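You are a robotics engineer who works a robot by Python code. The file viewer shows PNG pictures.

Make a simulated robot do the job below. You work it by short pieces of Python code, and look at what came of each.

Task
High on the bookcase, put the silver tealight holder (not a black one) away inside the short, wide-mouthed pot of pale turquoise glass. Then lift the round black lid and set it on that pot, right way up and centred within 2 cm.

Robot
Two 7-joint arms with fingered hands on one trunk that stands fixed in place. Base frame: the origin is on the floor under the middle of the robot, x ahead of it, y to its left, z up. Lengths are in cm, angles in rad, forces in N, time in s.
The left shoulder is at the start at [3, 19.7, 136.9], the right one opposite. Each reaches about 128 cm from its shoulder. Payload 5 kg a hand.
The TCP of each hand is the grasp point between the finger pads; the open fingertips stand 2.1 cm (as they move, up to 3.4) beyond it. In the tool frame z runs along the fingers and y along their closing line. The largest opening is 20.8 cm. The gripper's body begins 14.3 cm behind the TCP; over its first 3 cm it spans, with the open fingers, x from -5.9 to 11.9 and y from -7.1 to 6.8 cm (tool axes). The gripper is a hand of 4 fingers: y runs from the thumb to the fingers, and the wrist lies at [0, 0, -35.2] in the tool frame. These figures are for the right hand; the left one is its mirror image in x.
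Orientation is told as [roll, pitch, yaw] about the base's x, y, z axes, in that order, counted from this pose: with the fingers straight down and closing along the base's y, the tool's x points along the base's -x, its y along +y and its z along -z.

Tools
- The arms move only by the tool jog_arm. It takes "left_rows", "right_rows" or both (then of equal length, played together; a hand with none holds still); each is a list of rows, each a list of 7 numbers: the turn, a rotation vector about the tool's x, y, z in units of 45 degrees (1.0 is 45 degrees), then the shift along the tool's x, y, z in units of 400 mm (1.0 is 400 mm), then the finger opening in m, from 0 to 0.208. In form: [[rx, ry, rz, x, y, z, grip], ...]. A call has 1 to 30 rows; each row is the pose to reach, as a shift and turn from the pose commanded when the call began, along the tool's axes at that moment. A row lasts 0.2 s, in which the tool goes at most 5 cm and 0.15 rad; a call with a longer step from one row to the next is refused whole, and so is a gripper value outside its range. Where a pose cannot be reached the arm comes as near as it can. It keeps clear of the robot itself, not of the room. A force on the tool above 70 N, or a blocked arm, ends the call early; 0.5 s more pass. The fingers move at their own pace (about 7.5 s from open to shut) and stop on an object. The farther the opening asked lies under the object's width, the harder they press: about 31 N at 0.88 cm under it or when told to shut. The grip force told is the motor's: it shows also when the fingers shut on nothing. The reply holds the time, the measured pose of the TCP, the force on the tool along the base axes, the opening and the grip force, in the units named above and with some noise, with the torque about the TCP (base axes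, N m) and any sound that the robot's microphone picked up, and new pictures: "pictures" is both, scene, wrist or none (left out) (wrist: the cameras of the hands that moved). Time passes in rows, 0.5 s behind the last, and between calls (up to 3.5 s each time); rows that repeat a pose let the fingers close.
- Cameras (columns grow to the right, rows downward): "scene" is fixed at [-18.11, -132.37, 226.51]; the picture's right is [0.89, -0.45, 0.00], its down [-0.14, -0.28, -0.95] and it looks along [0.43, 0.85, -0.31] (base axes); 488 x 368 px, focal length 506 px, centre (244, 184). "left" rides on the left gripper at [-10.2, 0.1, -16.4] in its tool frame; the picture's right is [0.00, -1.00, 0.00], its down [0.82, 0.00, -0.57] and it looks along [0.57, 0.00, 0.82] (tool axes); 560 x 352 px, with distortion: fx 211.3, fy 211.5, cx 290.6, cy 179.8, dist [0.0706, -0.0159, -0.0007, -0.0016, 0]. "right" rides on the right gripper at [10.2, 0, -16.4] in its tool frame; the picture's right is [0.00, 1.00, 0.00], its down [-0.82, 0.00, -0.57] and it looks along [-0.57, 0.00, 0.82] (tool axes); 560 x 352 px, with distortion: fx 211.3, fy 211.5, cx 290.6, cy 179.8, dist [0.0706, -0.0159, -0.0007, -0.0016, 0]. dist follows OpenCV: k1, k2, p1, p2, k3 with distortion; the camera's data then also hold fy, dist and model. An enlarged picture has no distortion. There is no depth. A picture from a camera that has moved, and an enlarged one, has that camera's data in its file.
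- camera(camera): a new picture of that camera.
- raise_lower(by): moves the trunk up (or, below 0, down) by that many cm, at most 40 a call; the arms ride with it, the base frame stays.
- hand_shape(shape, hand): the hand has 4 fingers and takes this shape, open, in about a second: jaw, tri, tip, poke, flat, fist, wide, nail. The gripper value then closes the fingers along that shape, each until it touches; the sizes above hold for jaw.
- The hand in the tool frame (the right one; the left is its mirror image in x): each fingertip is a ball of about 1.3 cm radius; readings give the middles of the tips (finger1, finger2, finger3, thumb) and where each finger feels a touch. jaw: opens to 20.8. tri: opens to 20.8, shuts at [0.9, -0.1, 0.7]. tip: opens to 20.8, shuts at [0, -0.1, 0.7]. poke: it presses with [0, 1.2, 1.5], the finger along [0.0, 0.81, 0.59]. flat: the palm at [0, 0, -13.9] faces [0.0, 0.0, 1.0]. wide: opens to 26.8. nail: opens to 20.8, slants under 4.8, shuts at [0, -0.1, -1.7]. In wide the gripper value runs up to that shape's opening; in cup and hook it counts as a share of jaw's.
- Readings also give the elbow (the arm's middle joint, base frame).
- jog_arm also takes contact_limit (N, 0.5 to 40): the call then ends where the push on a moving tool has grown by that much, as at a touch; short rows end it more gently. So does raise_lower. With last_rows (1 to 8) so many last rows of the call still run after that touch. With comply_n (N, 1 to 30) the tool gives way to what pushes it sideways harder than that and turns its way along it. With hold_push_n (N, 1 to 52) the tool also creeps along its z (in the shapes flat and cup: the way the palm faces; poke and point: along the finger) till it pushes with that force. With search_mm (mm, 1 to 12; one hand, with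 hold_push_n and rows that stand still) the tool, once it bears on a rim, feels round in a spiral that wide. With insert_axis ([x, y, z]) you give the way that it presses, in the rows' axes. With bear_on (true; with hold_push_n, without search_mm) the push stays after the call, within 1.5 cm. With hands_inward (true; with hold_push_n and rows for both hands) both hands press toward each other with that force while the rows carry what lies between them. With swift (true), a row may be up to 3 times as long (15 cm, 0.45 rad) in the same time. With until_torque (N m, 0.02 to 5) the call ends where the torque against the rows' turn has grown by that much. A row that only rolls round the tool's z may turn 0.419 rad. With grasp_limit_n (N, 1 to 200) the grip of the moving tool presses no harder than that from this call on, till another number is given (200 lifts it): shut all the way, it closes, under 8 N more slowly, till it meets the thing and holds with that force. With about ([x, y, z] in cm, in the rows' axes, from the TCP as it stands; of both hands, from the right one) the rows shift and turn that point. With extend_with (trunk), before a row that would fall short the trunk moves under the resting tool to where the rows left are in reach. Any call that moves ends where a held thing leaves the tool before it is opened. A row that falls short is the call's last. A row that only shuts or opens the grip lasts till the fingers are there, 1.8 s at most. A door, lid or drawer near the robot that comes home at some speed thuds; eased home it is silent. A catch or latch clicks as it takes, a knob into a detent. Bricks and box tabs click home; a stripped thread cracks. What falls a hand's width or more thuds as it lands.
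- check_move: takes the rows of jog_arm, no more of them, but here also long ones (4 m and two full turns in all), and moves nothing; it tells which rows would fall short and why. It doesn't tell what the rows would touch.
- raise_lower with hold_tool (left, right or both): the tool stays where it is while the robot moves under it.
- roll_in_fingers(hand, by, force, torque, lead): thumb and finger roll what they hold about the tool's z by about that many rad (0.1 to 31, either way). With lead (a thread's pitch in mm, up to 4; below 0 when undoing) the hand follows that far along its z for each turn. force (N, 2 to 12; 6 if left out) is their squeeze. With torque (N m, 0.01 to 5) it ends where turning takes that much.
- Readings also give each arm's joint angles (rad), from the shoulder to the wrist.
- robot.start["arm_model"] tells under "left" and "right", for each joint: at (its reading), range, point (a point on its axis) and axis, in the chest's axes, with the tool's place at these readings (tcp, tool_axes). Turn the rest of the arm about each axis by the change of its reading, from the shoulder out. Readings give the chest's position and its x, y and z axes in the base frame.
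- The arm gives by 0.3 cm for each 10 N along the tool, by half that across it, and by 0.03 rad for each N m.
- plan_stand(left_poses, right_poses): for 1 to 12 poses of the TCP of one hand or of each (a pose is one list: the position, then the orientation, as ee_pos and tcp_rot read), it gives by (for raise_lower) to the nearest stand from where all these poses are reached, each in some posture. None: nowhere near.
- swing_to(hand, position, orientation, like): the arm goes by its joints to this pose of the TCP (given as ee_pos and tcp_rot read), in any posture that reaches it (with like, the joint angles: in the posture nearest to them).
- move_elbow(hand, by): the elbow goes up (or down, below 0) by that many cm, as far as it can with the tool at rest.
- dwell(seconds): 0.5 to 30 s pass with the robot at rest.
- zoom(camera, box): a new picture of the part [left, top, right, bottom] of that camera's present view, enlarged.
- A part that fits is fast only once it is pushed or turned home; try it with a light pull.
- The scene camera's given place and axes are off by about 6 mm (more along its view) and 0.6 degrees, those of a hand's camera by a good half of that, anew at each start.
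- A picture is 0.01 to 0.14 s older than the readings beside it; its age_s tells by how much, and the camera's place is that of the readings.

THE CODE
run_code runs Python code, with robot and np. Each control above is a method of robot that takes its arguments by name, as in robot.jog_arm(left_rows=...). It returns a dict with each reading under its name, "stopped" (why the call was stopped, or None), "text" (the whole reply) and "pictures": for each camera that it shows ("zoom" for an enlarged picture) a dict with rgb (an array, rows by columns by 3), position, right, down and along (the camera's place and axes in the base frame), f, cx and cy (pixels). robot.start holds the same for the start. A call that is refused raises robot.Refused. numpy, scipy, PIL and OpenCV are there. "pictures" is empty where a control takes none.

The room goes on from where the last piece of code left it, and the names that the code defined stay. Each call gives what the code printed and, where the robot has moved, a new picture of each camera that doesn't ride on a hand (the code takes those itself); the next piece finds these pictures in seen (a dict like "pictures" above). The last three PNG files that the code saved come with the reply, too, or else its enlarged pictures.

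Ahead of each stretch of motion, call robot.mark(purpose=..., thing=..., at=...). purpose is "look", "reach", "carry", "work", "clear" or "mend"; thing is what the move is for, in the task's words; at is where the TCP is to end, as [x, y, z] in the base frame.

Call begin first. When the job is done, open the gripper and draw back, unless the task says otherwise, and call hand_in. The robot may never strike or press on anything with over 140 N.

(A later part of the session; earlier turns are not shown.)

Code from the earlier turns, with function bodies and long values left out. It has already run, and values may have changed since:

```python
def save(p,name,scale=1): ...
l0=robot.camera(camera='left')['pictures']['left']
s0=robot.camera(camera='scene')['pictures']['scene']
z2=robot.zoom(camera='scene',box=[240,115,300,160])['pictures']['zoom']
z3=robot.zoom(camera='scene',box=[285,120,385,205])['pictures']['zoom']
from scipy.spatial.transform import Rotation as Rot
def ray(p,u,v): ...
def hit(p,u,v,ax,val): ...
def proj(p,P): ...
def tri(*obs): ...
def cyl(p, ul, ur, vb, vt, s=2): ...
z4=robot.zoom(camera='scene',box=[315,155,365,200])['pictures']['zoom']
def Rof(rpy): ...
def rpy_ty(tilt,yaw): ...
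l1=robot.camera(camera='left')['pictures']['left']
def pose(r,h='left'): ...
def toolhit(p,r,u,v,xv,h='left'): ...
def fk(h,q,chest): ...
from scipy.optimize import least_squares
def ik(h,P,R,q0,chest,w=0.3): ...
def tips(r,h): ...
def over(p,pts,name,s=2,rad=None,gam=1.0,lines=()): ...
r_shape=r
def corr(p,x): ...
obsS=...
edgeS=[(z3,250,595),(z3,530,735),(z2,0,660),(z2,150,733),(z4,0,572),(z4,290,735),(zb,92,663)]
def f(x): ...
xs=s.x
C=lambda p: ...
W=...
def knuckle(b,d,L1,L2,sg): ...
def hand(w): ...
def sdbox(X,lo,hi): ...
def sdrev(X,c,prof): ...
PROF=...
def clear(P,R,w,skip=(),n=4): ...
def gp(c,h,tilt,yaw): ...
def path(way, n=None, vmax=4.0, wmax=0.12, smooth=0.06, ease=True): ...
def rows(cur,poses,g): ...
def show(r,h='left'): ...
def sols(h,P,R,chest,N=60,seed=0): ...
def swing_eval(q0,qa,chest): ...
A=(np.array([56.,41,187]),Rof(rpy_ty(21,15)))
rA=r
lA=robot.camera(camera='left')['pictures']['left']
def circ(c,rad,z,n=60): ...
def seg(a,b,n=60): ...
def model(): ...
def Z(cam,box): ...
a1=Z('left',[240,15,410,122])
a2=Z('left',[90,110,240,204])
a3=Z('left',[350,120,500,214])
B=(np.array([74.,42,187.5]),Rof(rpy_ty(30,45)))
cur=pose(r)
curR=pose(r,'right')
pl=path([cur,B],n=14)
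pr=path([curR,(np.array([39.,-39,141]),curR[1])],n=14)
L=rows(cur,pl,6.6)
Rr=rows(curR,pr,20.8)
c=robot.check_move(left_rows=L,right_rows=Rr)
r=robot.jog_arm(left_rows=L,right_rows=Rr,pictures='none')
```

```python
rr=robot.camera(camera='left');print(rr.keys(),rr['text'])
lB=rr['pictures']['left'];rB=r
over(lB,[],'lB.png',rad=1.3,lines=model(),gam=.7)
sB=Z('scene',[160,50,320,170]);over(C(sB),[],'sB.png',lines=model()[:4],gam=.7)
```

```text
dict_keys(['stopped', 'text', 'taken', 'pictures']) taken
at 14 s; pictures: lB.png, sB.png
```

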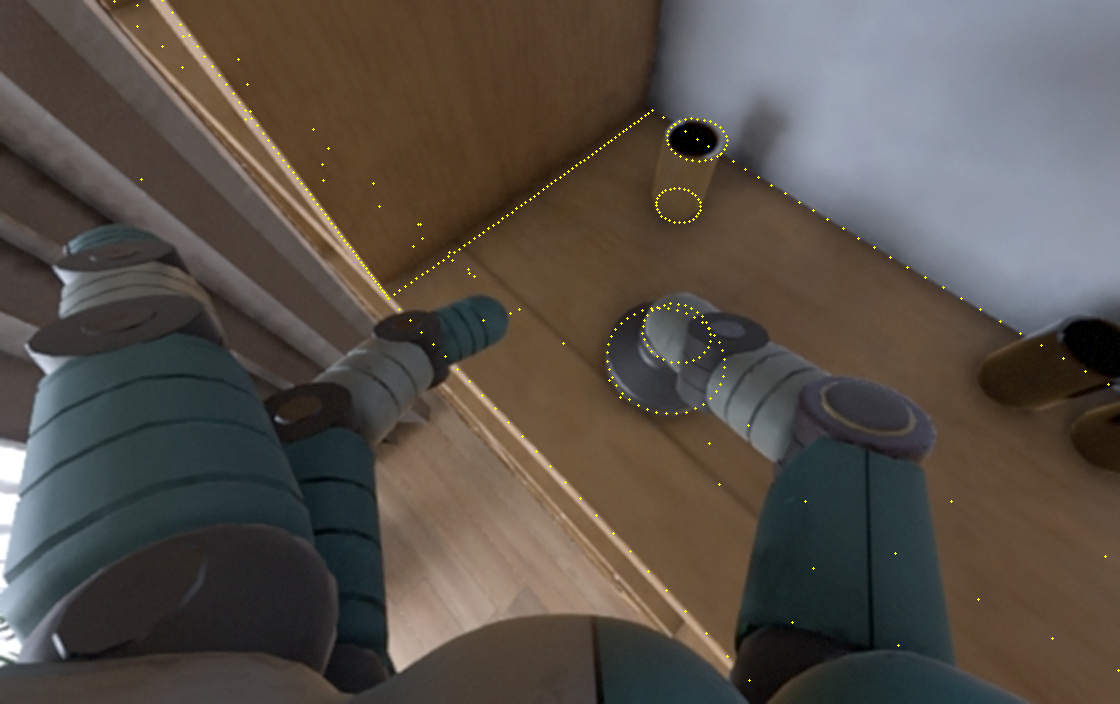

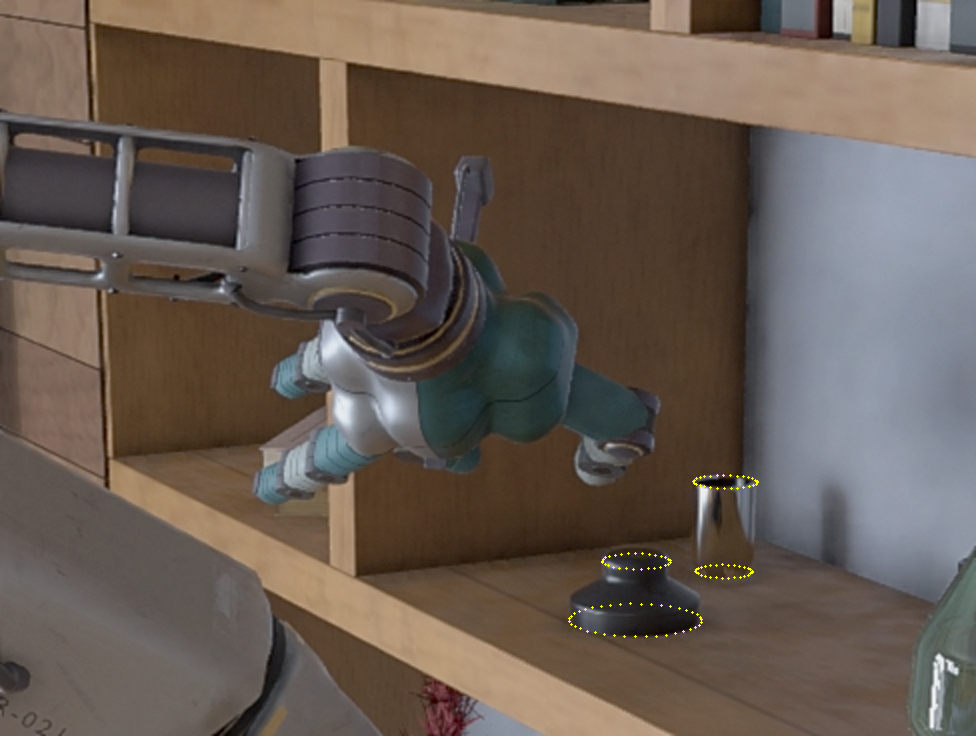

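```python
b1=Z('left',[290,40,410,115]);over(b1,[],'b1.png',gam=.6)
b2=Z('left',[180,110,390,240]);over(b2,tips(rB,'left'),'b2.png',rad=1.3,gam=.6)
b3=Z('scene',[195,85,290,157]);over(C(b3),tips(rB,'left'),'b3.png',rad=1.3,gam=.6)
print(proj(b2,tips(rB,'left'))*2,proj(C(b3),tips(rB,'left'))*2)
```

```text
[[-548.5   153.21]
 [ 341.17  293.97]
 [-320.23  542.67]
 [ 877.21  308.05]] [[138.61 274.7 ]
 [420.6  399.78]
 [106.27 451.52]
 [650.47 415.05]]
at 14 s; pictures: b1.png, b2.png, b3.png
```

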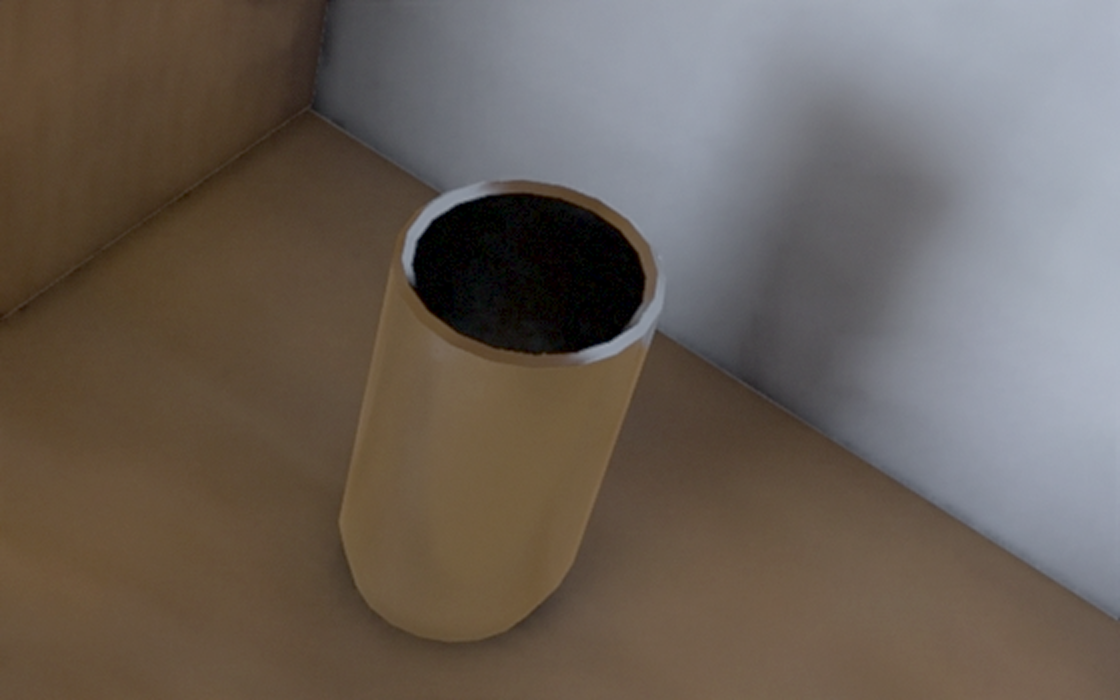

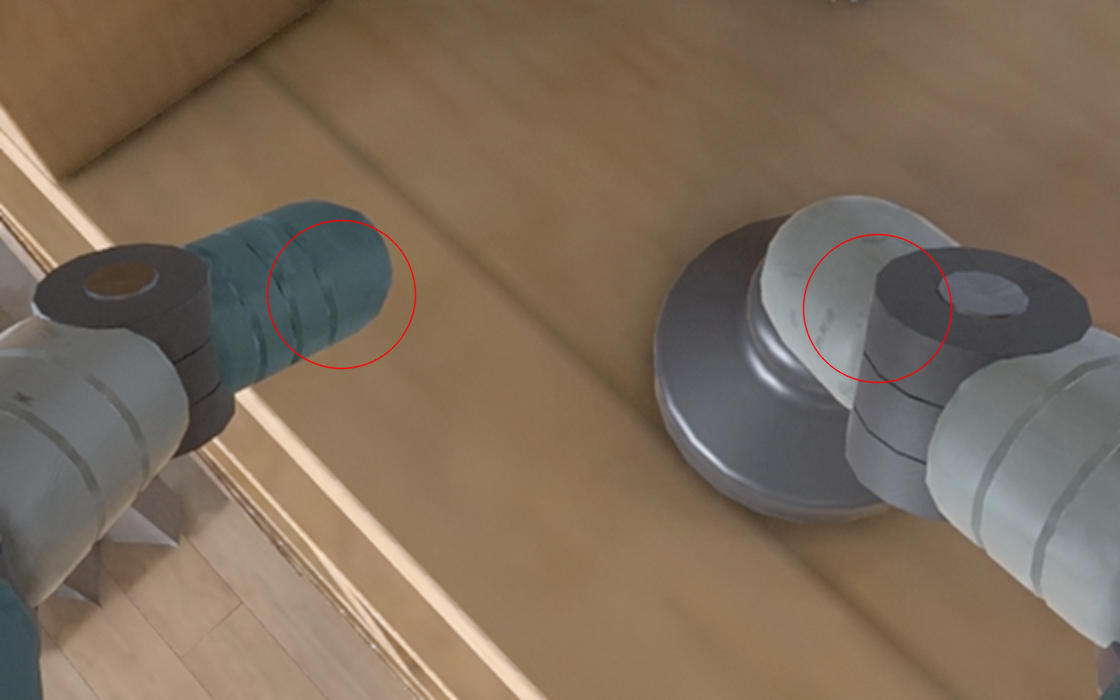

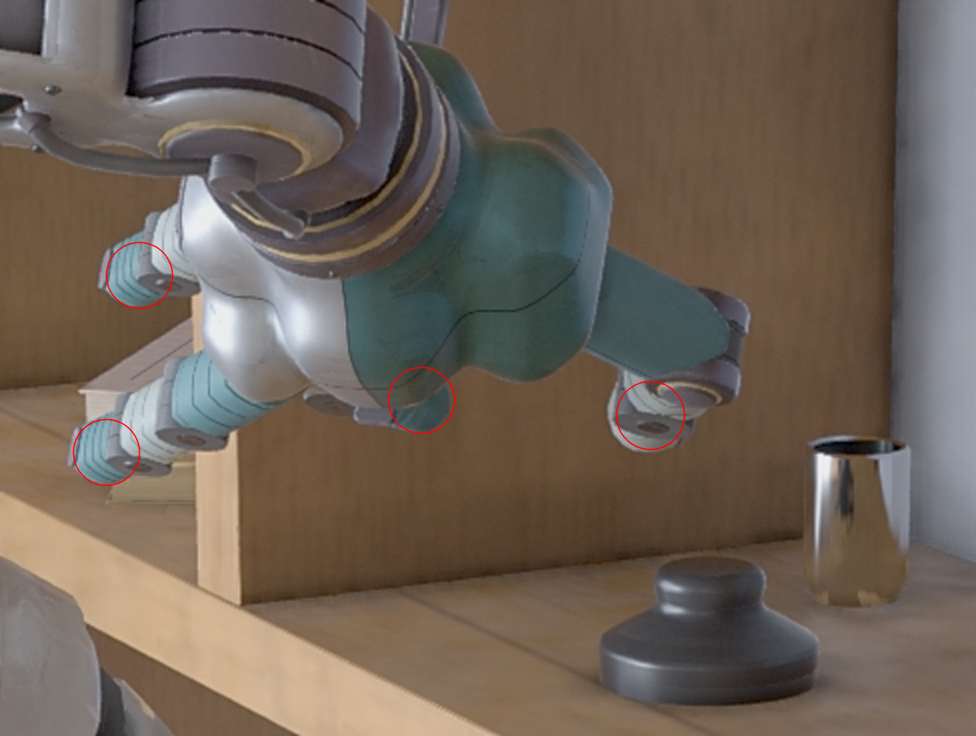

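```python
def corrH(p,x):
    q=dict(p);B_=np.stack([p['right'],p['down'],p['along']],1);Bn=B_@Rot.from_rotvec(x[:3]).as_matrix()
    q['right'],q['down'],q['along']=Bn.T;q['position']=np.array(p['position'])+B_@x[3:6];return q
print(a1['along'],lA['along'])
tA,tB=tips(rA,'left'),tips(rB,'left')
known=[('s',)+o for o in obsS]+[('s',b3,tB[0],136,274),('s',b3,tB[2],104,451),('s',b3,tB[1],418,400),('s',b3,tB[3],647,414),
  ('h',a2,tA[1],530,372),('h',a3,tA[3],505,322),('h',b2,tB[1],320,273),('h',b2,tB[3],850,283)]
LM={'holdtop':[('s',z2,632,224),('h',a1,389,103),('h',b1,530,272),('s',b3,858,445)],
    'knob':[('s',z2,394,416),('h',a1,605,418)],
    'backL':[('h',a1,174,166),('h',b1,311,108)],
    'frontL':[('h',a2,866,83),('h',b2,63,179),('s',b3,243,603)]}
EDGE=[('s',)+e for e in edgeS[:-1]]+[('s',b3,0,487),('s',b3,500,735),('h',a2,0,18),('h',a2,1120,140),('h',a3,0,215),('h',a3,1120,570)]
def bundle():
    global xs,xh,LP
    names=list(LM)
    def cc(k,p,x):return corr(p,x[:6]) if k=='s' else corrH(p,x[6:12])
    def res(k,p,X,u,v,x):
        o,d=ray(cc(k,p,x),u/2,v/2);return list((np.eye(3)-np.outer(d,d))@(X-o)/0.12)
    def f(x):
        e=[]
        for k,p,X,u,v in known:e+=res(k,p,X,u,v,x)
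        for i,n in enumerate(names):
            X=x[14+3*i:17+3*i]
            for k,p,u,v in LM[n]:e+=res(k,p,X,u,v,x)
            if n in('backL','frontL','frontR'):e.append((X[2]-x[13])/0.05)
        for k,p,u,v in EDGE:
            o,d=ray(cc(k,p,x),u/2,v/2);n_=np.cross(d,[0,1,0]);n_/=np.linalg.norm(n_);e.append(n_@(np.array([x[12],0,x[13]])-o)/0.15)
        return np.r_[e,x[:3]/0.008,x[3:6]/0.6,x[6:9]/0.005,x[9:12]/0.35]
    x0=np.r_[xs[:6],np.zeros(6),70.2,175.8,np.concatenate([tri(*[(C(p) if k=='s' else p,u/2,v/2) for k,p,u,v in LM[n]])[0] for n in names])]
    s=least_squares(f,x0,x_scale='jac',loss='soft_l1');x=s.x;xs=x[:6];xh=x[6:12]
    LP={n:x[14+3*i:17+3*i] for i,n in enumerate(names)}
    print('scene',np.degrees(xs[:3]),xs[3:],'hand',np.degrees(xh[:3]),xh[3:],'XF,ZS',x[12:14]);print(LP);print('rms',np.sqrt(np.mean(s.fun**2)),np.abs(s.fun).max())
    return x
x=bundle();H=lambda p:corrH(p,xh)
for n,u,v,xv in [('mid distal',405,325,-1.4),('mid middle',298,408,-1.5),('up distal',110,253,-5.1),('up middle',115,322,-5.2),('th distal',728,328,-1.6),('th mid',865,410,-1.9),('th mid outer',936,435,-1.7)]:
    print(n,toolhit(H(lB),rB,u/2,v/2,xv))
P,R=pose(rB);cpos=P+R@[-10.5,0,-17.5];o,d=ray(C(sB),475/2,156/2);print('cam top',o+d*np.linalg.norm(cpos-o),P)
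wpos=P+R@[0,0,-35.2];o,d=ray(C(sB),360/2,148/2);print('wrist top',o+d*np.linalg.norm(wpos-o),wpos)
print('ceil',hit(C(sB),347/2,62/2,0,x[12]),hit(C(sB),900/2,146/2,0,x[12]))
```

```text
[ 0.54  0.14 -0.83] [ 0.54  0.14 -0.83]
scene [ 0.13  0.17 -0.64] [ 0.61 -0.2   0.36] hand [-0.24  0.02  0.11] [ 0.37  0.41 -0.14] XF,ZS [ 69.76 176.06]
{'holdtop': array([ 93.86,  49.11, 182.35]), 'knob': array([ 81.54,  39.93, 180.45]), 'backL': array([101.7 ,  59.59, 176.06]), 'frontL': array([ 70.45,  59.88, 176.05])}
rms 2.2430939825001626 16.430161516142892
mid distal [-1.4   6.79 -2.13]
mid middle [-1.5   8.15 -7.16]
up distal [-5.1  13.34 -4.51]
up middle [-5.2   9.74 -8.56]
th distal [-1.6  -5.91 -2.61]
th mid [-1.9  -8.24 -7.64]
th mid outer [-1.7  -9.73 -8.39]
cam top [ 67.38  35.03 207.38] [ 74.23  41.82 187.5 ]
wrist top [ 53.19  20.67 209.82] [ 52.67  20.32 205.17]
ceil [ 69.76  58.4  211.26] [ 69.76  -5.98 211.44]
at 14 s; pictures: none, as the robot has not moved
```

```python
EDGE=[e if not(e[1] is a2 and e[2]==0) else ('h',a2,425,0) for e in EDGE]
x=bundle()
W.update(XF=x[12],ZS=x[13],YL=(LP['backL'][1]+LP['frontL'][1])/2,XB=LP['backL'][0],hold=LP['holdtop'][:2],lid=LP['knob'][:2]);ZS=W['ZS']
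print('right div',hit(C(s0),1030/3,617/3,0,LP['frontL'][0]),hit(C(z4),552/2,700/2,0,LP['frontL'][0]),hit(C(z4),595/2,5/2,0,LP['frontL'][0]))
print('bottle',cyl(C(z3),260,536,503,45));print('pot',cyl(C(z4),338,765,590,190))
def hand(w):
    S=[]
    def chain(n,x,pts,rs):
        for i in range(len(pts)-1):
            for t in np.linspace(0,1,6):
                p=np.array(pts[i])*(1-t)+np.array(pts[i+1])*t;S.append((n,x,p[0],p[1],rs[i]*(1-t)+rs[i+1]*t))
    for n,x in(('up',-3.7),('low',3.7)): chain(n,x,[(4.2,-14.05),(10,-8.5),(13.4,-4.5),(16.2,-1.7)],[2.3,1.7,1.5,1.45])
    k=(w-6.6)/14.2
    chain('mid',0,[(4.2,-14.05),(8.15+.6*k,-7.1),(6.8+4.3*k,-2.1),(w/2+1.3,.8)],[2.2,1.7,1.5,1.3])
    chain('th',0,[(-4.6,-13.5),(-8.25-.7*k,-7.6),(-5.9-5.6*k,-2.6),(-w/2-1.5,.6)],[2.3,1.9,1.6,1.5])
    for x in(-3.5,0,3.5):
        for y in(-4.4,0,4.1):
            for z in(-16.7,-19.5):S.append(('body',x,y,z,2.7))
    S.append(('cam',-10.7,0,-17.5,1.9))
    for z in(-25,-30,-35.2):S.append(('wrist',0,0,z,4.8))
    return [s[0] for s in S],np.array([s[1:4] for s in S]),np.array([s[4] for s in S])
for t in(26,28,30):
    for y in(62,65,68):print('pick',t,y,clear(*gp(W['hold'],5.4,t,y),6.6,skip=['hold']))
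```

```text
scene [ 0.08  0.2  -0.65] [ 0.61 -0.2   0.54] hand [-0.32  0.1  -0.21] [ 0.35  0.39 -0.16] XF,ZS [ 70.06 175.94]
{'holdtop': array([ 93.95,  49.25, 182.28]), 'knob': array([ 81.58,  40.  , 180.42]), 'backL': array([101.76,  59.76, 175.94]), 'frontL': array([ 70.42,  59.9 , 175.94])}
rms 1.699691806761571 16.345907092952324
right div [ 70.42 -25.28 175.97] [ 70.42 -25.32 178.38] [ 70.42 -25.33 190.9 ]
bottle (array([ 81.48,  -1.16, 175.94]), np.float64(10.73), np.float64(18.02))
pot (array([ 78.73, -14.97, 175.94]), np.float64(8.12), np.float64(7.89))
pick 26 62 [(0.5, 'lid', 'low'), (1.7, 'shelf', 'low'), (2.0, 'L', 'up'), (2.1, 'back', 'th')]
pick 26 65 [(0.4, 'lid', 'low'), (1.6, 'back', 'th'), (1.7, 'shelf', 'low'), (2.8, 'L', 'up')]
pick 26 68 [(0.2, 'lid', 'low'), (1.1, 'back', 'th'), (1.7, 'shelf', 'low'), (3.6, 'L', 'up')]
pick 28 62 [(1.0, 'lid', 'low'), (1.8, 'shelf', 'low'), (1.9, 'L', 'up'), (2.1, 'back', 'th')]
pick 28 65 [(0.7, 'lid', 'low'), (1.5, 'back', 'th'), (1.8, 'shelf', 'low'), (2.6, 'L', 'up')]
pick 28 68 [(0.6, 'lid', 'low'), (1.0, 'back', 'th'), (1.8, 'shelf', 'low'), (3.4, 'L', 'up')]
pick 30 62 [(1.4, 'lid', 'low'), (1.7, 'L', 'up'), (1.9, 'shelf', 'low'), (2.0, 'back', 'th')]
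pick 30 65 [(1.1, 'lid', 'low'), (1.5, 'back', 'th'), (1.9, 'shelf', 'low'), (2.5, 'L', 'up')]
pick 30 68 [(0.9, 'back', 'th'), (0.9, 'lid', 'low'), (1.9, 'shelf', 'low'), (3.3, 'L', 'up')]
at 14 s; pictures: none, as the robot has not moved
```

```python
EDGE=[e if not(e[1] is a3 and e[2]==1120) else ('h',a3,1120,437) for e in EDGE]
x=bundle()
W.update(XF=x[12],ZS=x[13],YL=(LP['backL'][1]+LP['frontL'][1])/2,XB=LP['backL'][0],hold=LP['holdtop'][:2],lid=LP['knob'][:2],YR=-25.3);ZS=W['ZS']
W['bot']=cyl(C(z3),260,536,503,45)[0][:2];W['pot']=cyl(C(z4),338,765,590,190)[0][:2];print(W)
PROF['hold']=[(2.25,0),(2.25,6.4)];PROF['lid']=[(4.4,0),(4.4,1.4),(2.15,3.0),(2.25,4.1),(1.8,4.55)]
TILT=30;YAW=62
G=gp(W['hold'],5.45,TILT,YAW)
fw=np.array([np.cos(np.radians(YAW)),np.sin(np.radians(YAW)),0])
PRE=(G[0]-fw*1.5+[-0.7,0,3.2],G[1])
cur=pose(rB)
mid=(np.array([84,43.5,186.]),Rof(rpy_ty(30,57)))
pl=path([cur,mid,PRE],n=14)
q=np.array(rB['left_joint angles']);ch=np.array(rB['chest position'])
for P,R in pl+path([PRE,G],n=3):
    q,e=ik('left',P,R,q,ch,w=.05);pts=fk('left',q,ch)[2]
    t=(70-pts[3][0])/(pts[5][0]-pts[3][0])
    print(P,clear(P,R,6.6,n=4),(pts[4]+(pts[5]-pts[4])*min((70-pts[4][0])/(pts[5][0]-pts[4][0]),1))[2].round(1))
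L=rows(cur,pl,6.6);print(robot.check_move(left_rows=L+rows(cur,[G],6.6))['text'])
```

```text
scene [ 0.06  0.21 -0.65] [ 0.59 -0.2   0.62] hand [-0.34  0.07 -0.02] [ 0.35  0.4  -0.17] XF,ZS [ 70.16 175.9 ]
{'holdtop': array([ 93.9 ,  49.16, 182.29]), 'knob': array([ 81.55,  39.95, 180.42]), 'backL': array([101.79,  59.69, 175.9 ]), 'frontL': array([ 70.45,  59.94, 175.91])}
rms 0.554349997091375 2.417225549986979
{'XF': np.float64(70.1610175697811), 'ZS': np.float64(175.90092109539597), 'ZC': 211.3, 'YL': np.float64(59.81514683605589), 'YR': -25.3, 'XB': np.float64(101.79369919687586), 'lid': array([81.55, 39.95]), 'hold': array([93.9 , 49.16]), 'bot': array([81.57, -1.05]), 'pot': array([ 78.82, -14.86])}
[ 74.53  41.87 187.45] [(4.4, 'ceil', 'cam'), (5.4, 'lid', 'th'), (7.9, 'L', 'up'), (9.8, 'shelf', 'th')] 205.1
[ 75.42  42.02 187.32] [(4.2, 'ceil', 'cam'), (5.1, 'lid', 'th'), (7.4, 'L', 'up'), (9.6, 'shelf', 'th')] 205.0
[ 76.89  42.28 187.09] [(4.3, 'ceil', 'cam'), (4.8, 'lid', 'th'), (6.8, 'L', 'up'), (9.4, 'shelf', 'th')] 204.8
[ 78.56  42.56 186.84] [(4.5, 'ceil', 'cam'), (4.6, 'lid', 'th'), (6.2, 'L', 'up'), (9.1, 'shelf', 'low')] 204.5
[ 80.23  42.85 186.58] [(4.4, 'lid', 'th'), (4.8, 'ceil', 'cam'), (5.8, 'L', 'up'), (8.2, 'shelf', 'low')] 204.2
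[ 81.89  43.14 186.32] [(4.7, 'ceil', 'wrist'), (4.7, 'lid', 'th'), (5.6, 'L', 'up'), (7.3, 'shelf', 'low')] 204.0
[ 83.54  43.49 186.08] [(3.6, 'ceil', 'wrist'), (5.5, 'lid', 'th'), (5.6, 'L', 'up'), (6.6, 'shelf', 'low')] 203.7
[ 85.12  44.04 185.85] [(3.2, 'ceil', 'wrist'), (5.3, 'L', 'up'), (5.5, 'hold', 'th'), (6.0, 'lid', 'mid')] 203.5
[ 86.67  44.73 185.64] [(3.3, 'ceil', 'wrist'), (4.2, 'hold', 'th'), (4.9, 'L', 'up'), (5.9, 'shelf', 'low')] 203.3
[ 88.21  45.45 185.44] [(3.1, 'hold', 'th'), (3.5, 'ceil', 'wrist'), (4.4, 'L', 'up'), (5.7, 'shelf', 'low')] 203.2
[ 89.75  46.16 185.23] [(2.2, 'hold', 'th'), (3.7, 'ceil', 'wrist'), (3.9, 'L', 'up'), (5.2, 'lid', 'low')] 202.9
[ 91.12  46.79 185.05] [(1.8, 'hold', 'th'), (3.5, 'L', 'up'), (3.9, 'ceil', 'wrist'), (4.7, 'back', 'th')] 202.6
[ 91.94  47.17 184.94] [(1.8, 'hold', 'th'), (3.2, 'L', 'up'), (3.8, 'back', 'th'), (4.0, 'ceil', 'wrist')] 202.4
[ 92.22  47.3  184.9 ] [(1.8, 'hold', 'th'), (3.1, 'L', 'up'), (3.5, 'back', 'th'), (4.0, 'ceil', 'wrist')] 202.3
[ 92.63  47.68 183.97] [(1.2, 'hold', 'th'), (2.7, 'L', 'up'), (3.1, 'back', 'th'), (3.5, 'lid', 'low')] 201.5
[ 93.21  48.23 182.63] [(0.9, 'hold', 'th'), (2.2, 'L', 'up'), (2.4, 'lid', 'low'), (2.5, 'back', 'th')] 200.3
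[ 93.62  48.62 181.7 ] [(1.1, 'hold', 'th'), (1.5, 'lid', 'low'), (1.8, 'L', 'up'), (2.0, 'shelf', 'low')] 199.5
every row is in reach
left fingertips at the last pose, as now bent (base frame): [[79.4, 56.8, 185.7], [89.8, 51.6, 181.3], [77.7, 53.5, 179.3], [98.0, 47.1, 181.4]]
at 14 s; pictures: scene
```

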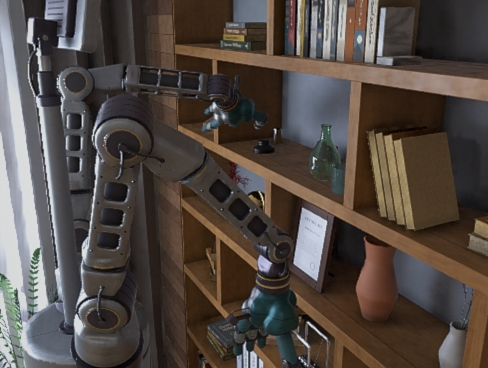

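```python
robot.mark(purpose='reach',thing='silver tealight holder',at=G[0].tolist())
r=robot.jog_arm(left_rows=L,pictures='none');show(r);rC=r
lC=robot.camera(camera='left')['pictures']['left'];over(H(lC),tips(r,'left'),'lC.png',rad=1.3,lines=model()[:4]+model()[9:11],gam=.7)
c1=Z('left',[200,100,380,213]);over(H(c1),tips(r,'left'),'c1.png',rad=1.3,lines=model()[:2],gam=.6)
c2=Z('scene',[225,85,320,157]);over(C(c2),tips(r,'left'),'c2.png',rad=1.3,lines=model()[:4],gam=.6)
```

```text
stopped None t 18.5
  ee_pos [92.08, 47.68, 184.86]
  tcp_rot [0.003, -1.047, 1.086]
  force [-0.1, -0.1, -0.6]
  moment [0.01, -0.01, -0.02]
  grip_width 6.66
  gripper_force 0.1
  fingertips [[-3.66, 16.07, -1.6], [0.01, 4.59, 0.81], [3.68, 16.13, -1.65], [0.11, -4.9, 0.61]]
  joint angles [-0.119, 0.618, 0.108, 0.997, 1.714, -1.354, -0.164]
  elbow [33.92, 28.34, 197.64]
  left joints allow a turn about the tool's z of [2.793, -3.142]
  chest [0.54, -0.07, 161.64]
at 18 s; pictures: scene, lC.png, c1.png, c2.png
```

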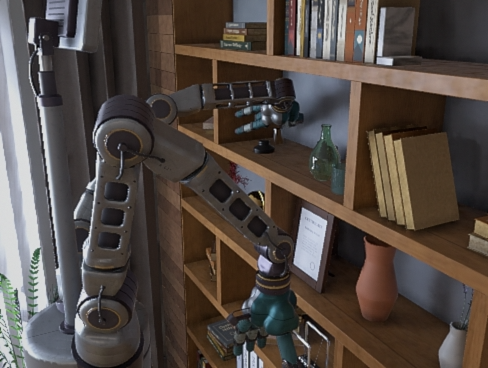

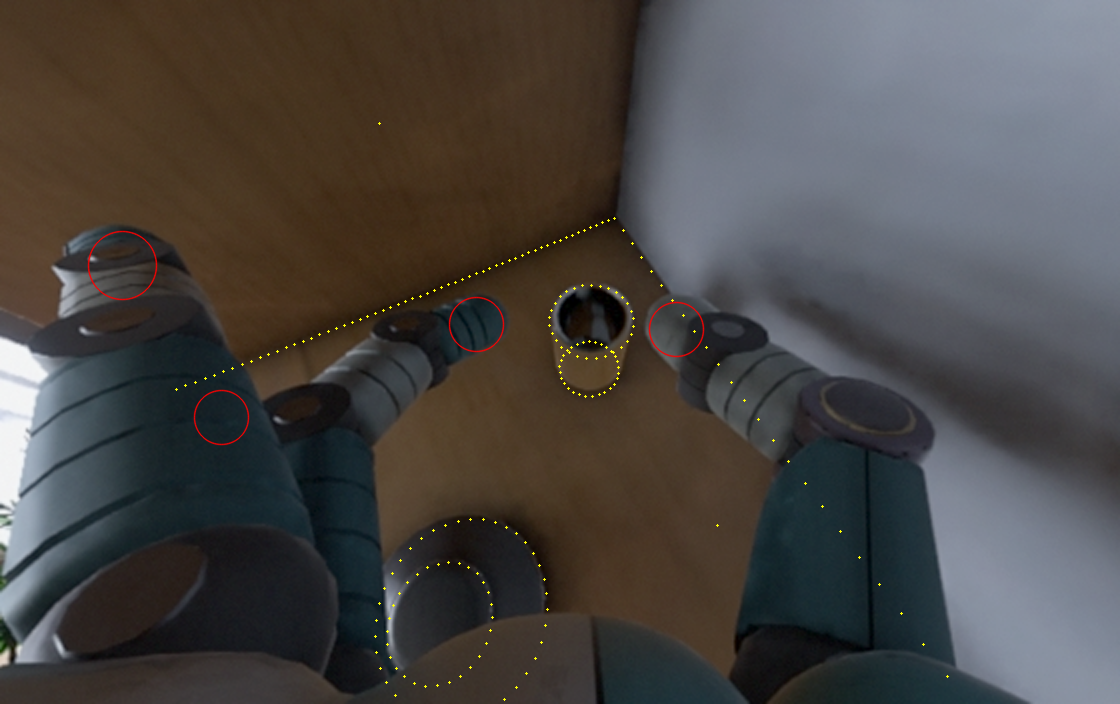

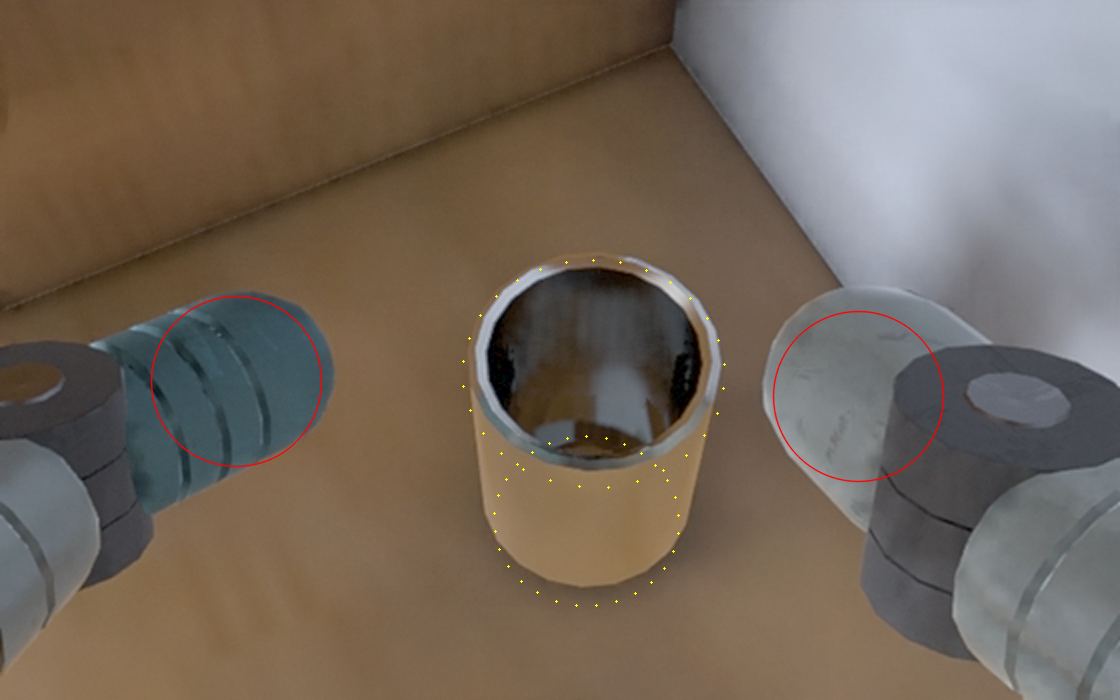

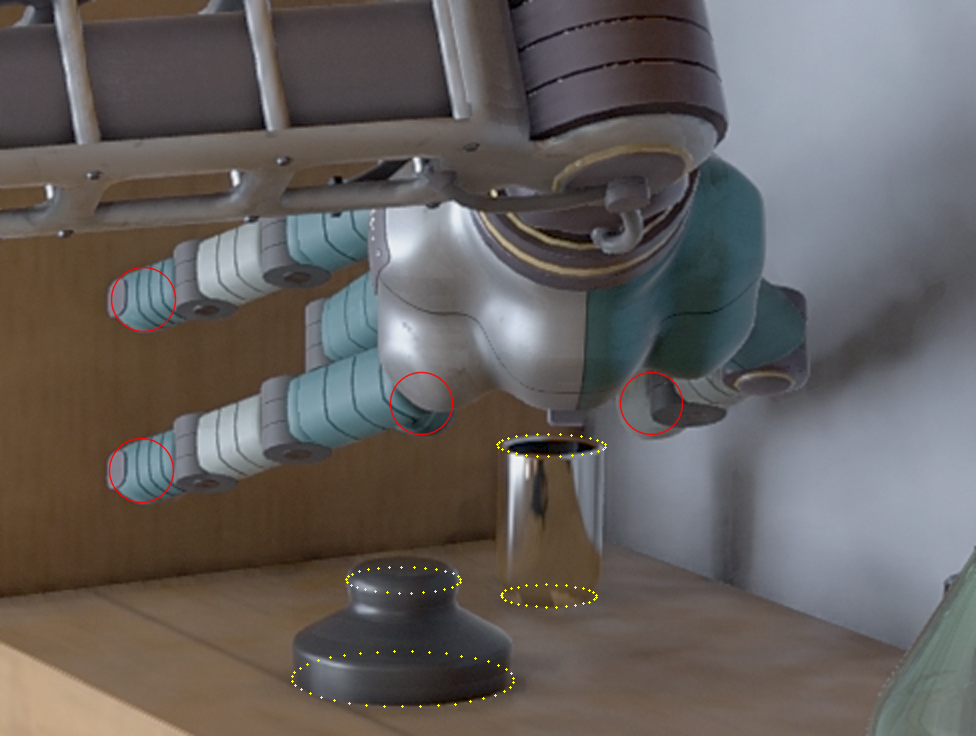

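```python
LM['holdtop'].append(('h',c1,596,361));LM['backL'].append(('h',c1,671,44))
x=bundle();W.update(ZS=x[13],hold=LP['holdtop'][:2])
def app(cur,row):
    P,R=cur;return P+R@np.array(row[3:6])*40, R@Rot.from_rotvec(np.array(row[:3])*np.pi/4).as_matrix()
def dif(a,b):return (a[0]-b[0]).round(2),Rot.from_matrix(a[1]@b[1].T).as_rotvec().round(4)*100
cmd=app(A,rows(pose(rA),[B],0)[0]);print(dif(pose(rB),cmd));cmd=app(cmd,L[-1]);print(dif(pose(rC),cmd))
print(hit(H(c1),596/2,361/2,2,LP['holdtop'][2]),hit(H(c1),473/2,361/2,2,LP['holdtop'][2]),hit(H(c1),720/2,361/2,2,LP['holdtop'][2]))
print(c1['position'],lC['position'],pose(rC)[0]+pose(rC)[1]@[-10.2,0.1,-16.4])
```

```text
scene [ 0.06  0.19 -0.67] [ 0.53 -0.21  0.63] hand [-0.2   0.01 -0.09] [ 0.36  0.47 -0.17] XF,ZS [ 70.2  175.89]
{'holdtop': array([ 94.  ,  49.26, 182.29]), 'knob': array([ 81.59,  40.  , 180.43]), 'backL': array([102.03,  59.92, 175.89]), 'frontL': array([ 70.45,  59.99, 175.9 ])}
rms 0.5640002852025029 2.4522449686822405
(array([ 0.13, -0.2 ,  0.  ]), array([ 0.07,  0.14, -0.66]))
(array([ 0.03,  0.07, -0.06]), array([ 0.12,  0.28, -0.01]))
[ 94.02  49.29 182.29] [ 92.13  50.27 182.29] [ 95.93  48.31 182.29]
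[ 88.02  39.82 202.13] [ 88.02  39.82 202.13] [ 87.79  39.65 201.9 ]
at 18 s; pictures: none, as the robot has not moved
```

```python
for i in range(3):
    p=robot.camera(camera='left')['pictures']['left'];print(p['position'],p['along'].round(4).tolist())
for p,rr in((l0,robot.start),(l1,r_shape),(lA,rA),(lB,rB),(lC,rC)):
    P,R=pose(rr);print(R.T@(p['position']-P),(R.T@p['along']).round(4).tolist(),(R.T@p['right']).round(4).tolist())
```

```text
[ 88.02  39.82 202.13] [0.1954, 0.3749, -0.9062]
[ 88.02  39.82 202.13] [0.1954, 0.3749, -0.9062]
[ 88.02  39.82 202.13] [0.1954, 0.3749, -0.9062]
[-10.23   0.2  -16.43] [0.5711, -0.005, 0.8209] [-0.0065, -1.0, -0.0015]
[-10.25   0.2  -16.42] [0.5719, -0.0049, 0.8203] [-0.0066, -1.0, -0.0014]
[-10.6   -0.04 -16.41] [0.5722, 0.0008, 0.8201] [-0.0061, -1.0, 0.0053]
[-10.34   0.21 -16.51] [0.5711, -0.0023, 0.8209] [-0.0052, -1.0, 0.0007]
[-10.53  -0.02 -16.3 ] [0.5732, -0.0006, 0.8193] [-0.0042, -1.0001, 0.0022]
at 18 s; pictures: none, as the robot has not moved
```

```python
P_,R_=pose(r_shape);MP=R_.T@(l1['position']-P_);MB=R_.T@np.stack([l1['right'],l1['down'],l1['along']],1)
def campose(p):
    R=Rot.from_matrix(np.stack([p['right'],p['down'],p['along']],1)@MB.T).as_matrix();return p['position']-R@MP,R
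cur=campose(lC);print(cur[0],dif(cur,cmd))
W['hold']=np.array([94.02,49.29])
G=gp(W['hold'],5.5,TILT,YAW);G=(G[0]+G[1][:,1]*0.03,G[1])
print(G[0],clear(*G,6.6,skip=['hold']))
L=rows(cur,path([cur,G],n=6),6.6)
r=robot.jog_arm(left_rows=L,contact_limit=5,pictures='none');show(r);cmd=app(cmd,L[-1]);rD=r
d1=Z('left',[200,100,380,213]);over(H(d1),tips(r,'left'),'d1.png',rad=1.3,lines=model()[:2],gam=.6)
d2=Z('scene',[225,95,320,167]);over(C(d2),tips(r,'left'),'d2.png',rad=1.3,lines=model()[:4],gam=.6)
print(campose(d1)[0],cmd[0],tips(r,'left'))
```

```text
[ 92.3   47.81 185.02] (array([0.25, 0.2 , 0.11]), array([0.15, 0.7 , 0.18]))
[ 93.71  48.77 181.74] [(1.6, 'lid', 'low'), (1.7, 'L', 'up'), (2.0, 'back', 'th'), (2.0, 'shelf', 'low')]
stopped None t 20.6
  ee_pos [93.32, 48.53, 181.72]
  tcp_rot [-0.016, -1.046, 1.094]
  force [-0.7, 0.7, -0.3]
  moment [0.0, -0.04, -0.06]
  grip_width 6.66
  gripper_force 0.0
  fingertips [[-3.66, 16.07, -1.6], [0.01, 4.59, 0.81], [3.68, 16.13, -1.65], [0.11, -4.9, 0.61]]
  joint angles [-0.093, 0.635, 0.103, 1.028, 1.703, -1.306, -0.12]
  elbow [34.2, 29.13, 197.06]
  left joints allow a turn about the tool's z of [2.793, -3.142]
  chest [0.54, -0.07, 161.64]
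[ 93.54  48.58 181.79] [ 93.48  48.56 181.64] [[ 79.33  56.51 185.56]
 [ 89.6   51.31 181.27]
 [ 77.57  53.24 179.23]
 [ 97.87  46.64 181.36]]
at 21 s; pictures: scene, d1.png, d2.png
```

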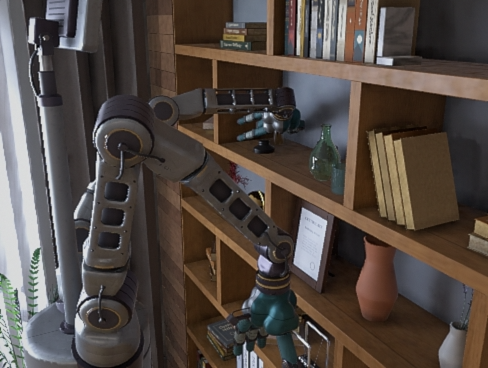

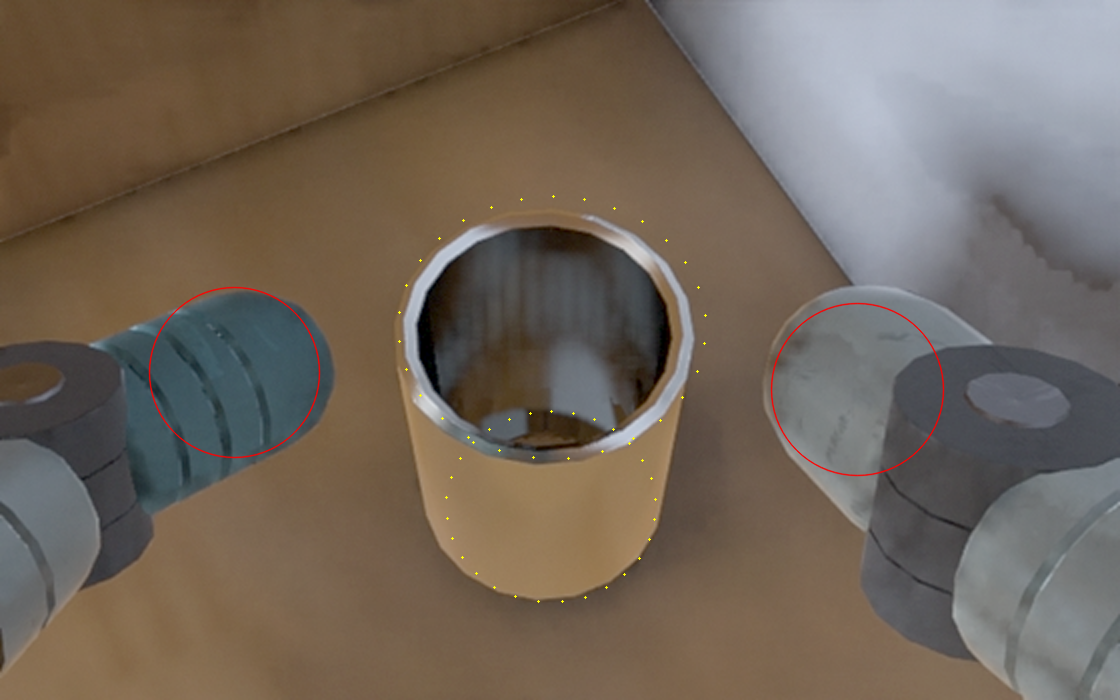

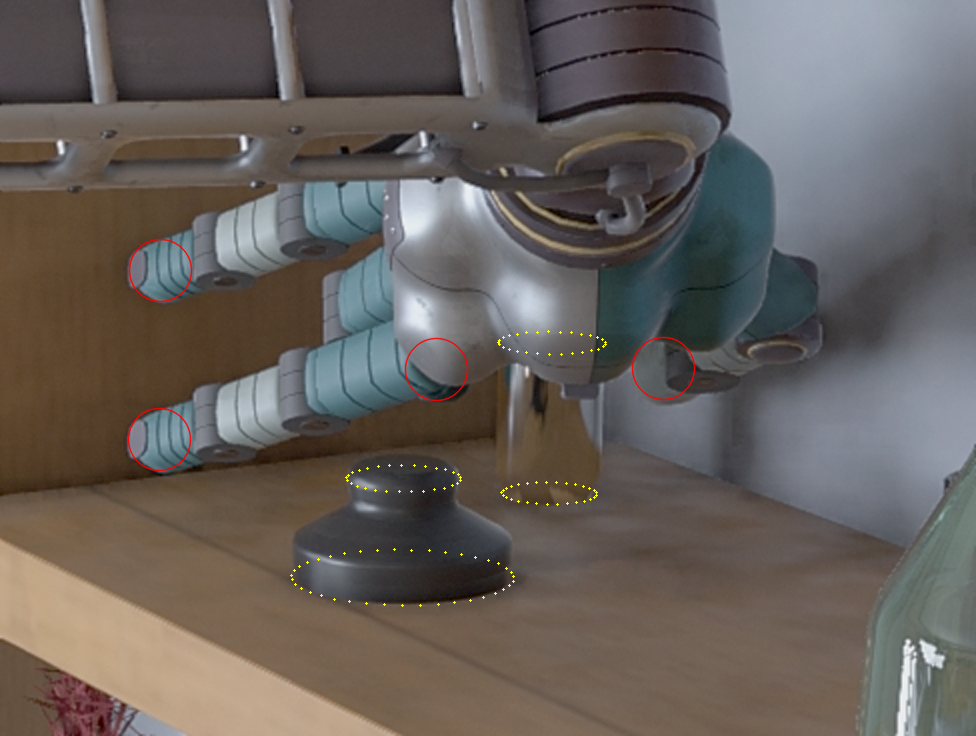

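```python
def rel(d,R=None):return (cmd[0]+np.array(d),cmd[1] if R is None else R)
T=rel(fw*0.3)
L=rows(cmd,[T]*6,[5.6,3.0,3.0,3.0,3.0,3.0])
r=robot.jog_arm(left_rows=L[:4],grasp_limit_n=9,pictures='none');show(r);cmd=app(cmd,L[-1]);rE=r
e1=Z('left',[200,100,380,213]);over(H(e1),tips(r,'left'),'e1.png',rad=1.3,lines=model()[:2],gam=.6)
print(tips(r,'left'))
```

```text
stopped None t 22.2
  ee_pos [93.79, 48.81, 181.67]
  tcp_rot [-0.014, -1.045, 1.093]
  force [0.1, 1.0, -0.8]
  moment [-0.02, -0.01, 0.03]
  grip_width 3.9
  gripper_force 9.2
  fingertips [[-3.75, 13.57, 0.19], [-0.03, 3.19, 0.78], [3.73, 13.49, 0.27], [-0.04, -3.51, 0.41]]
  joint angles [-0.087, 0.641, 0.105, 1.016, 1.705, -1.302, -0.127]
  elbow [34.71, 29.21, 196.55]
  left_mean force [0.09, -0.04, -0.2]
  left_touch [None, [0.05, 2.11, 0.72], None, [-0.13, -2.16, 0.62]]
  right_mean force [0.19, 0.09, -0.04]
  left joints allow a turn about the tool's z of [2.793, -3.142]
  chest [0.56, -0.08, 161.64]
[[ 82.76  57.01 184.72]
 [ 91.3   50.92 181.28]
 [ 81.14  53.7  178.21]
 [ 97.06  47.49 181.52]]
at 22 s; pictures: scene, e1.png
```

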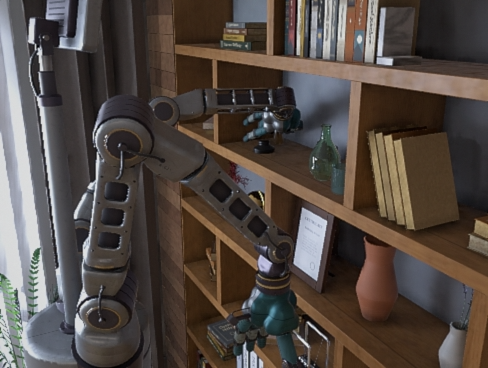

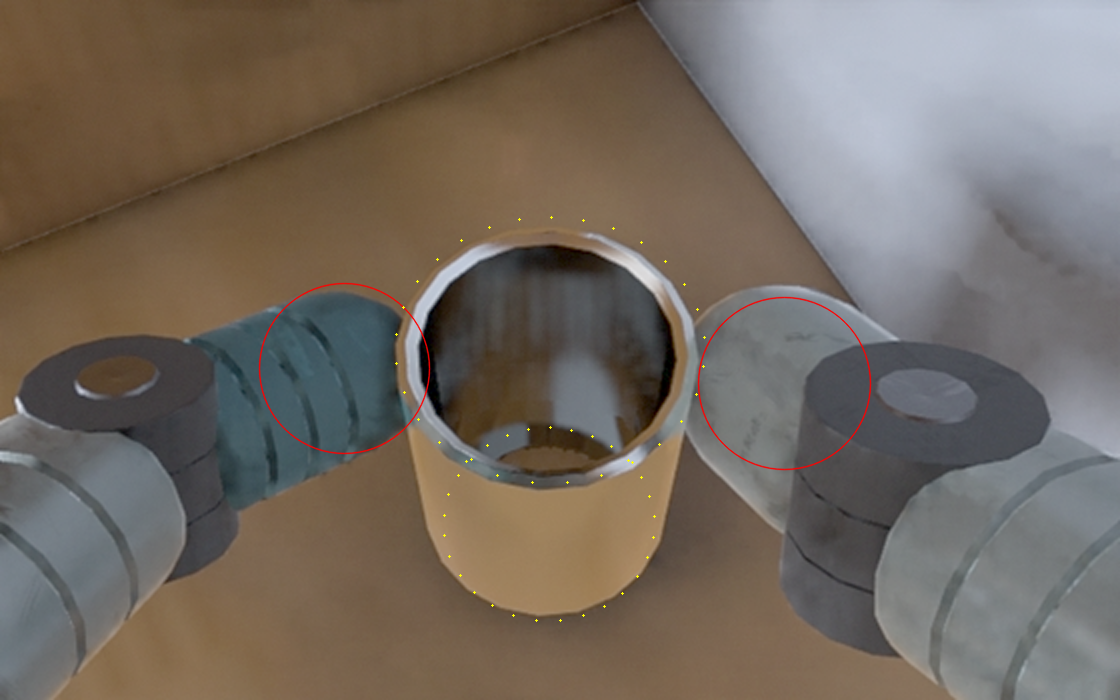

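```python
lE=robot.camera(camera='left')['pictures']['left'];over(H(lE),tips(r,'left'),'lE.png',rad=1.3,lines=model()[:4]+model()[9:11],gam=.7)
e2=Z('scene',[225,95,320,167]);over(C(e2),tips(r,'left'),'e2.png',rad=1.3,lines=model()[:4],gam=.6)
print(robot.check_move(left_rows=[[0,0,0,0,0,0,0.03]])['text'])
print(r['text'])
```

```text
every row is in reach
left fingertips at the last pose, as now bent (base frame): [[82.7, 56.9, 184.7], [91.1, 50.9, 181.2], [81.0, 53.7, 178.2], [96.9, 47.6, 181.4]]
t: 22.2
left_ee_pos: [93.79, 48.81, 181.67]
left_tcp_rot: [-0.014, -1.045, 1.093]
left_force: [0.1, 1.0, -0.8]
left_mean force: [0.09, -0.04, -0.2]
left_moment: [-0.02, -0.01, 0.03]
left_grip_width: 3.9
left_gripper_force: 9.2
left_shape: tip
left_fingertips: [[-3.75, 13.57, 0.19], [-0.03, 3.19, 0.78], [3.73, 13.49, 0.27], [-0.04, -3.51, 0.41]]
left_touch: [-, [0.05, 2.11, 0.72], -, [-0.13, -2.16, 0.62]]
left_joint angles: [-0.087, 0.641, 0.105, 1.016, 1.705, -1.302, -0.127]
left_elbow: [34.71, 29.21, 196.55]
right_ee_pos: [38.94, -39.1, 140.99]
right_tcp_rot: [0.002, 0.0, 0.0]
right_force: [-1.2, -0.5, 0.3]
right_mean force: [0.19, 0.09, -0.04]
right_moment: [0.01, 0.02, 0.02]
right_grip_width: 20.8
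right_gripper_force: 0.0
right_shape: jaw
right_fingertips: [[3.75, 11.54, 0.91], [-0.07, 11.54, 0.88], [-3.71, 11.67, 0.88], [-0.08, -11.86, 0.6]]
right_joint angles: [0.428, -0.028, 0.073, 2.365, -0.494, 0.74, -1.567]
right_elbow: [6.0, -36.98, 206.57]
left joints allow a turn about the tool's z of: [2.793, -3.142]
trunk travel left (down, up): [-47.1, 1.9]
chest position: [0.56, -0.08, 161.64]
chest axes: [[1.0, 0.0, -0.0035], [0.0, 1.0, 0.0003], [0.0035, -0.0003, 1.0]]
at 22 s; pictures: scene, lE.png, e2.png
```

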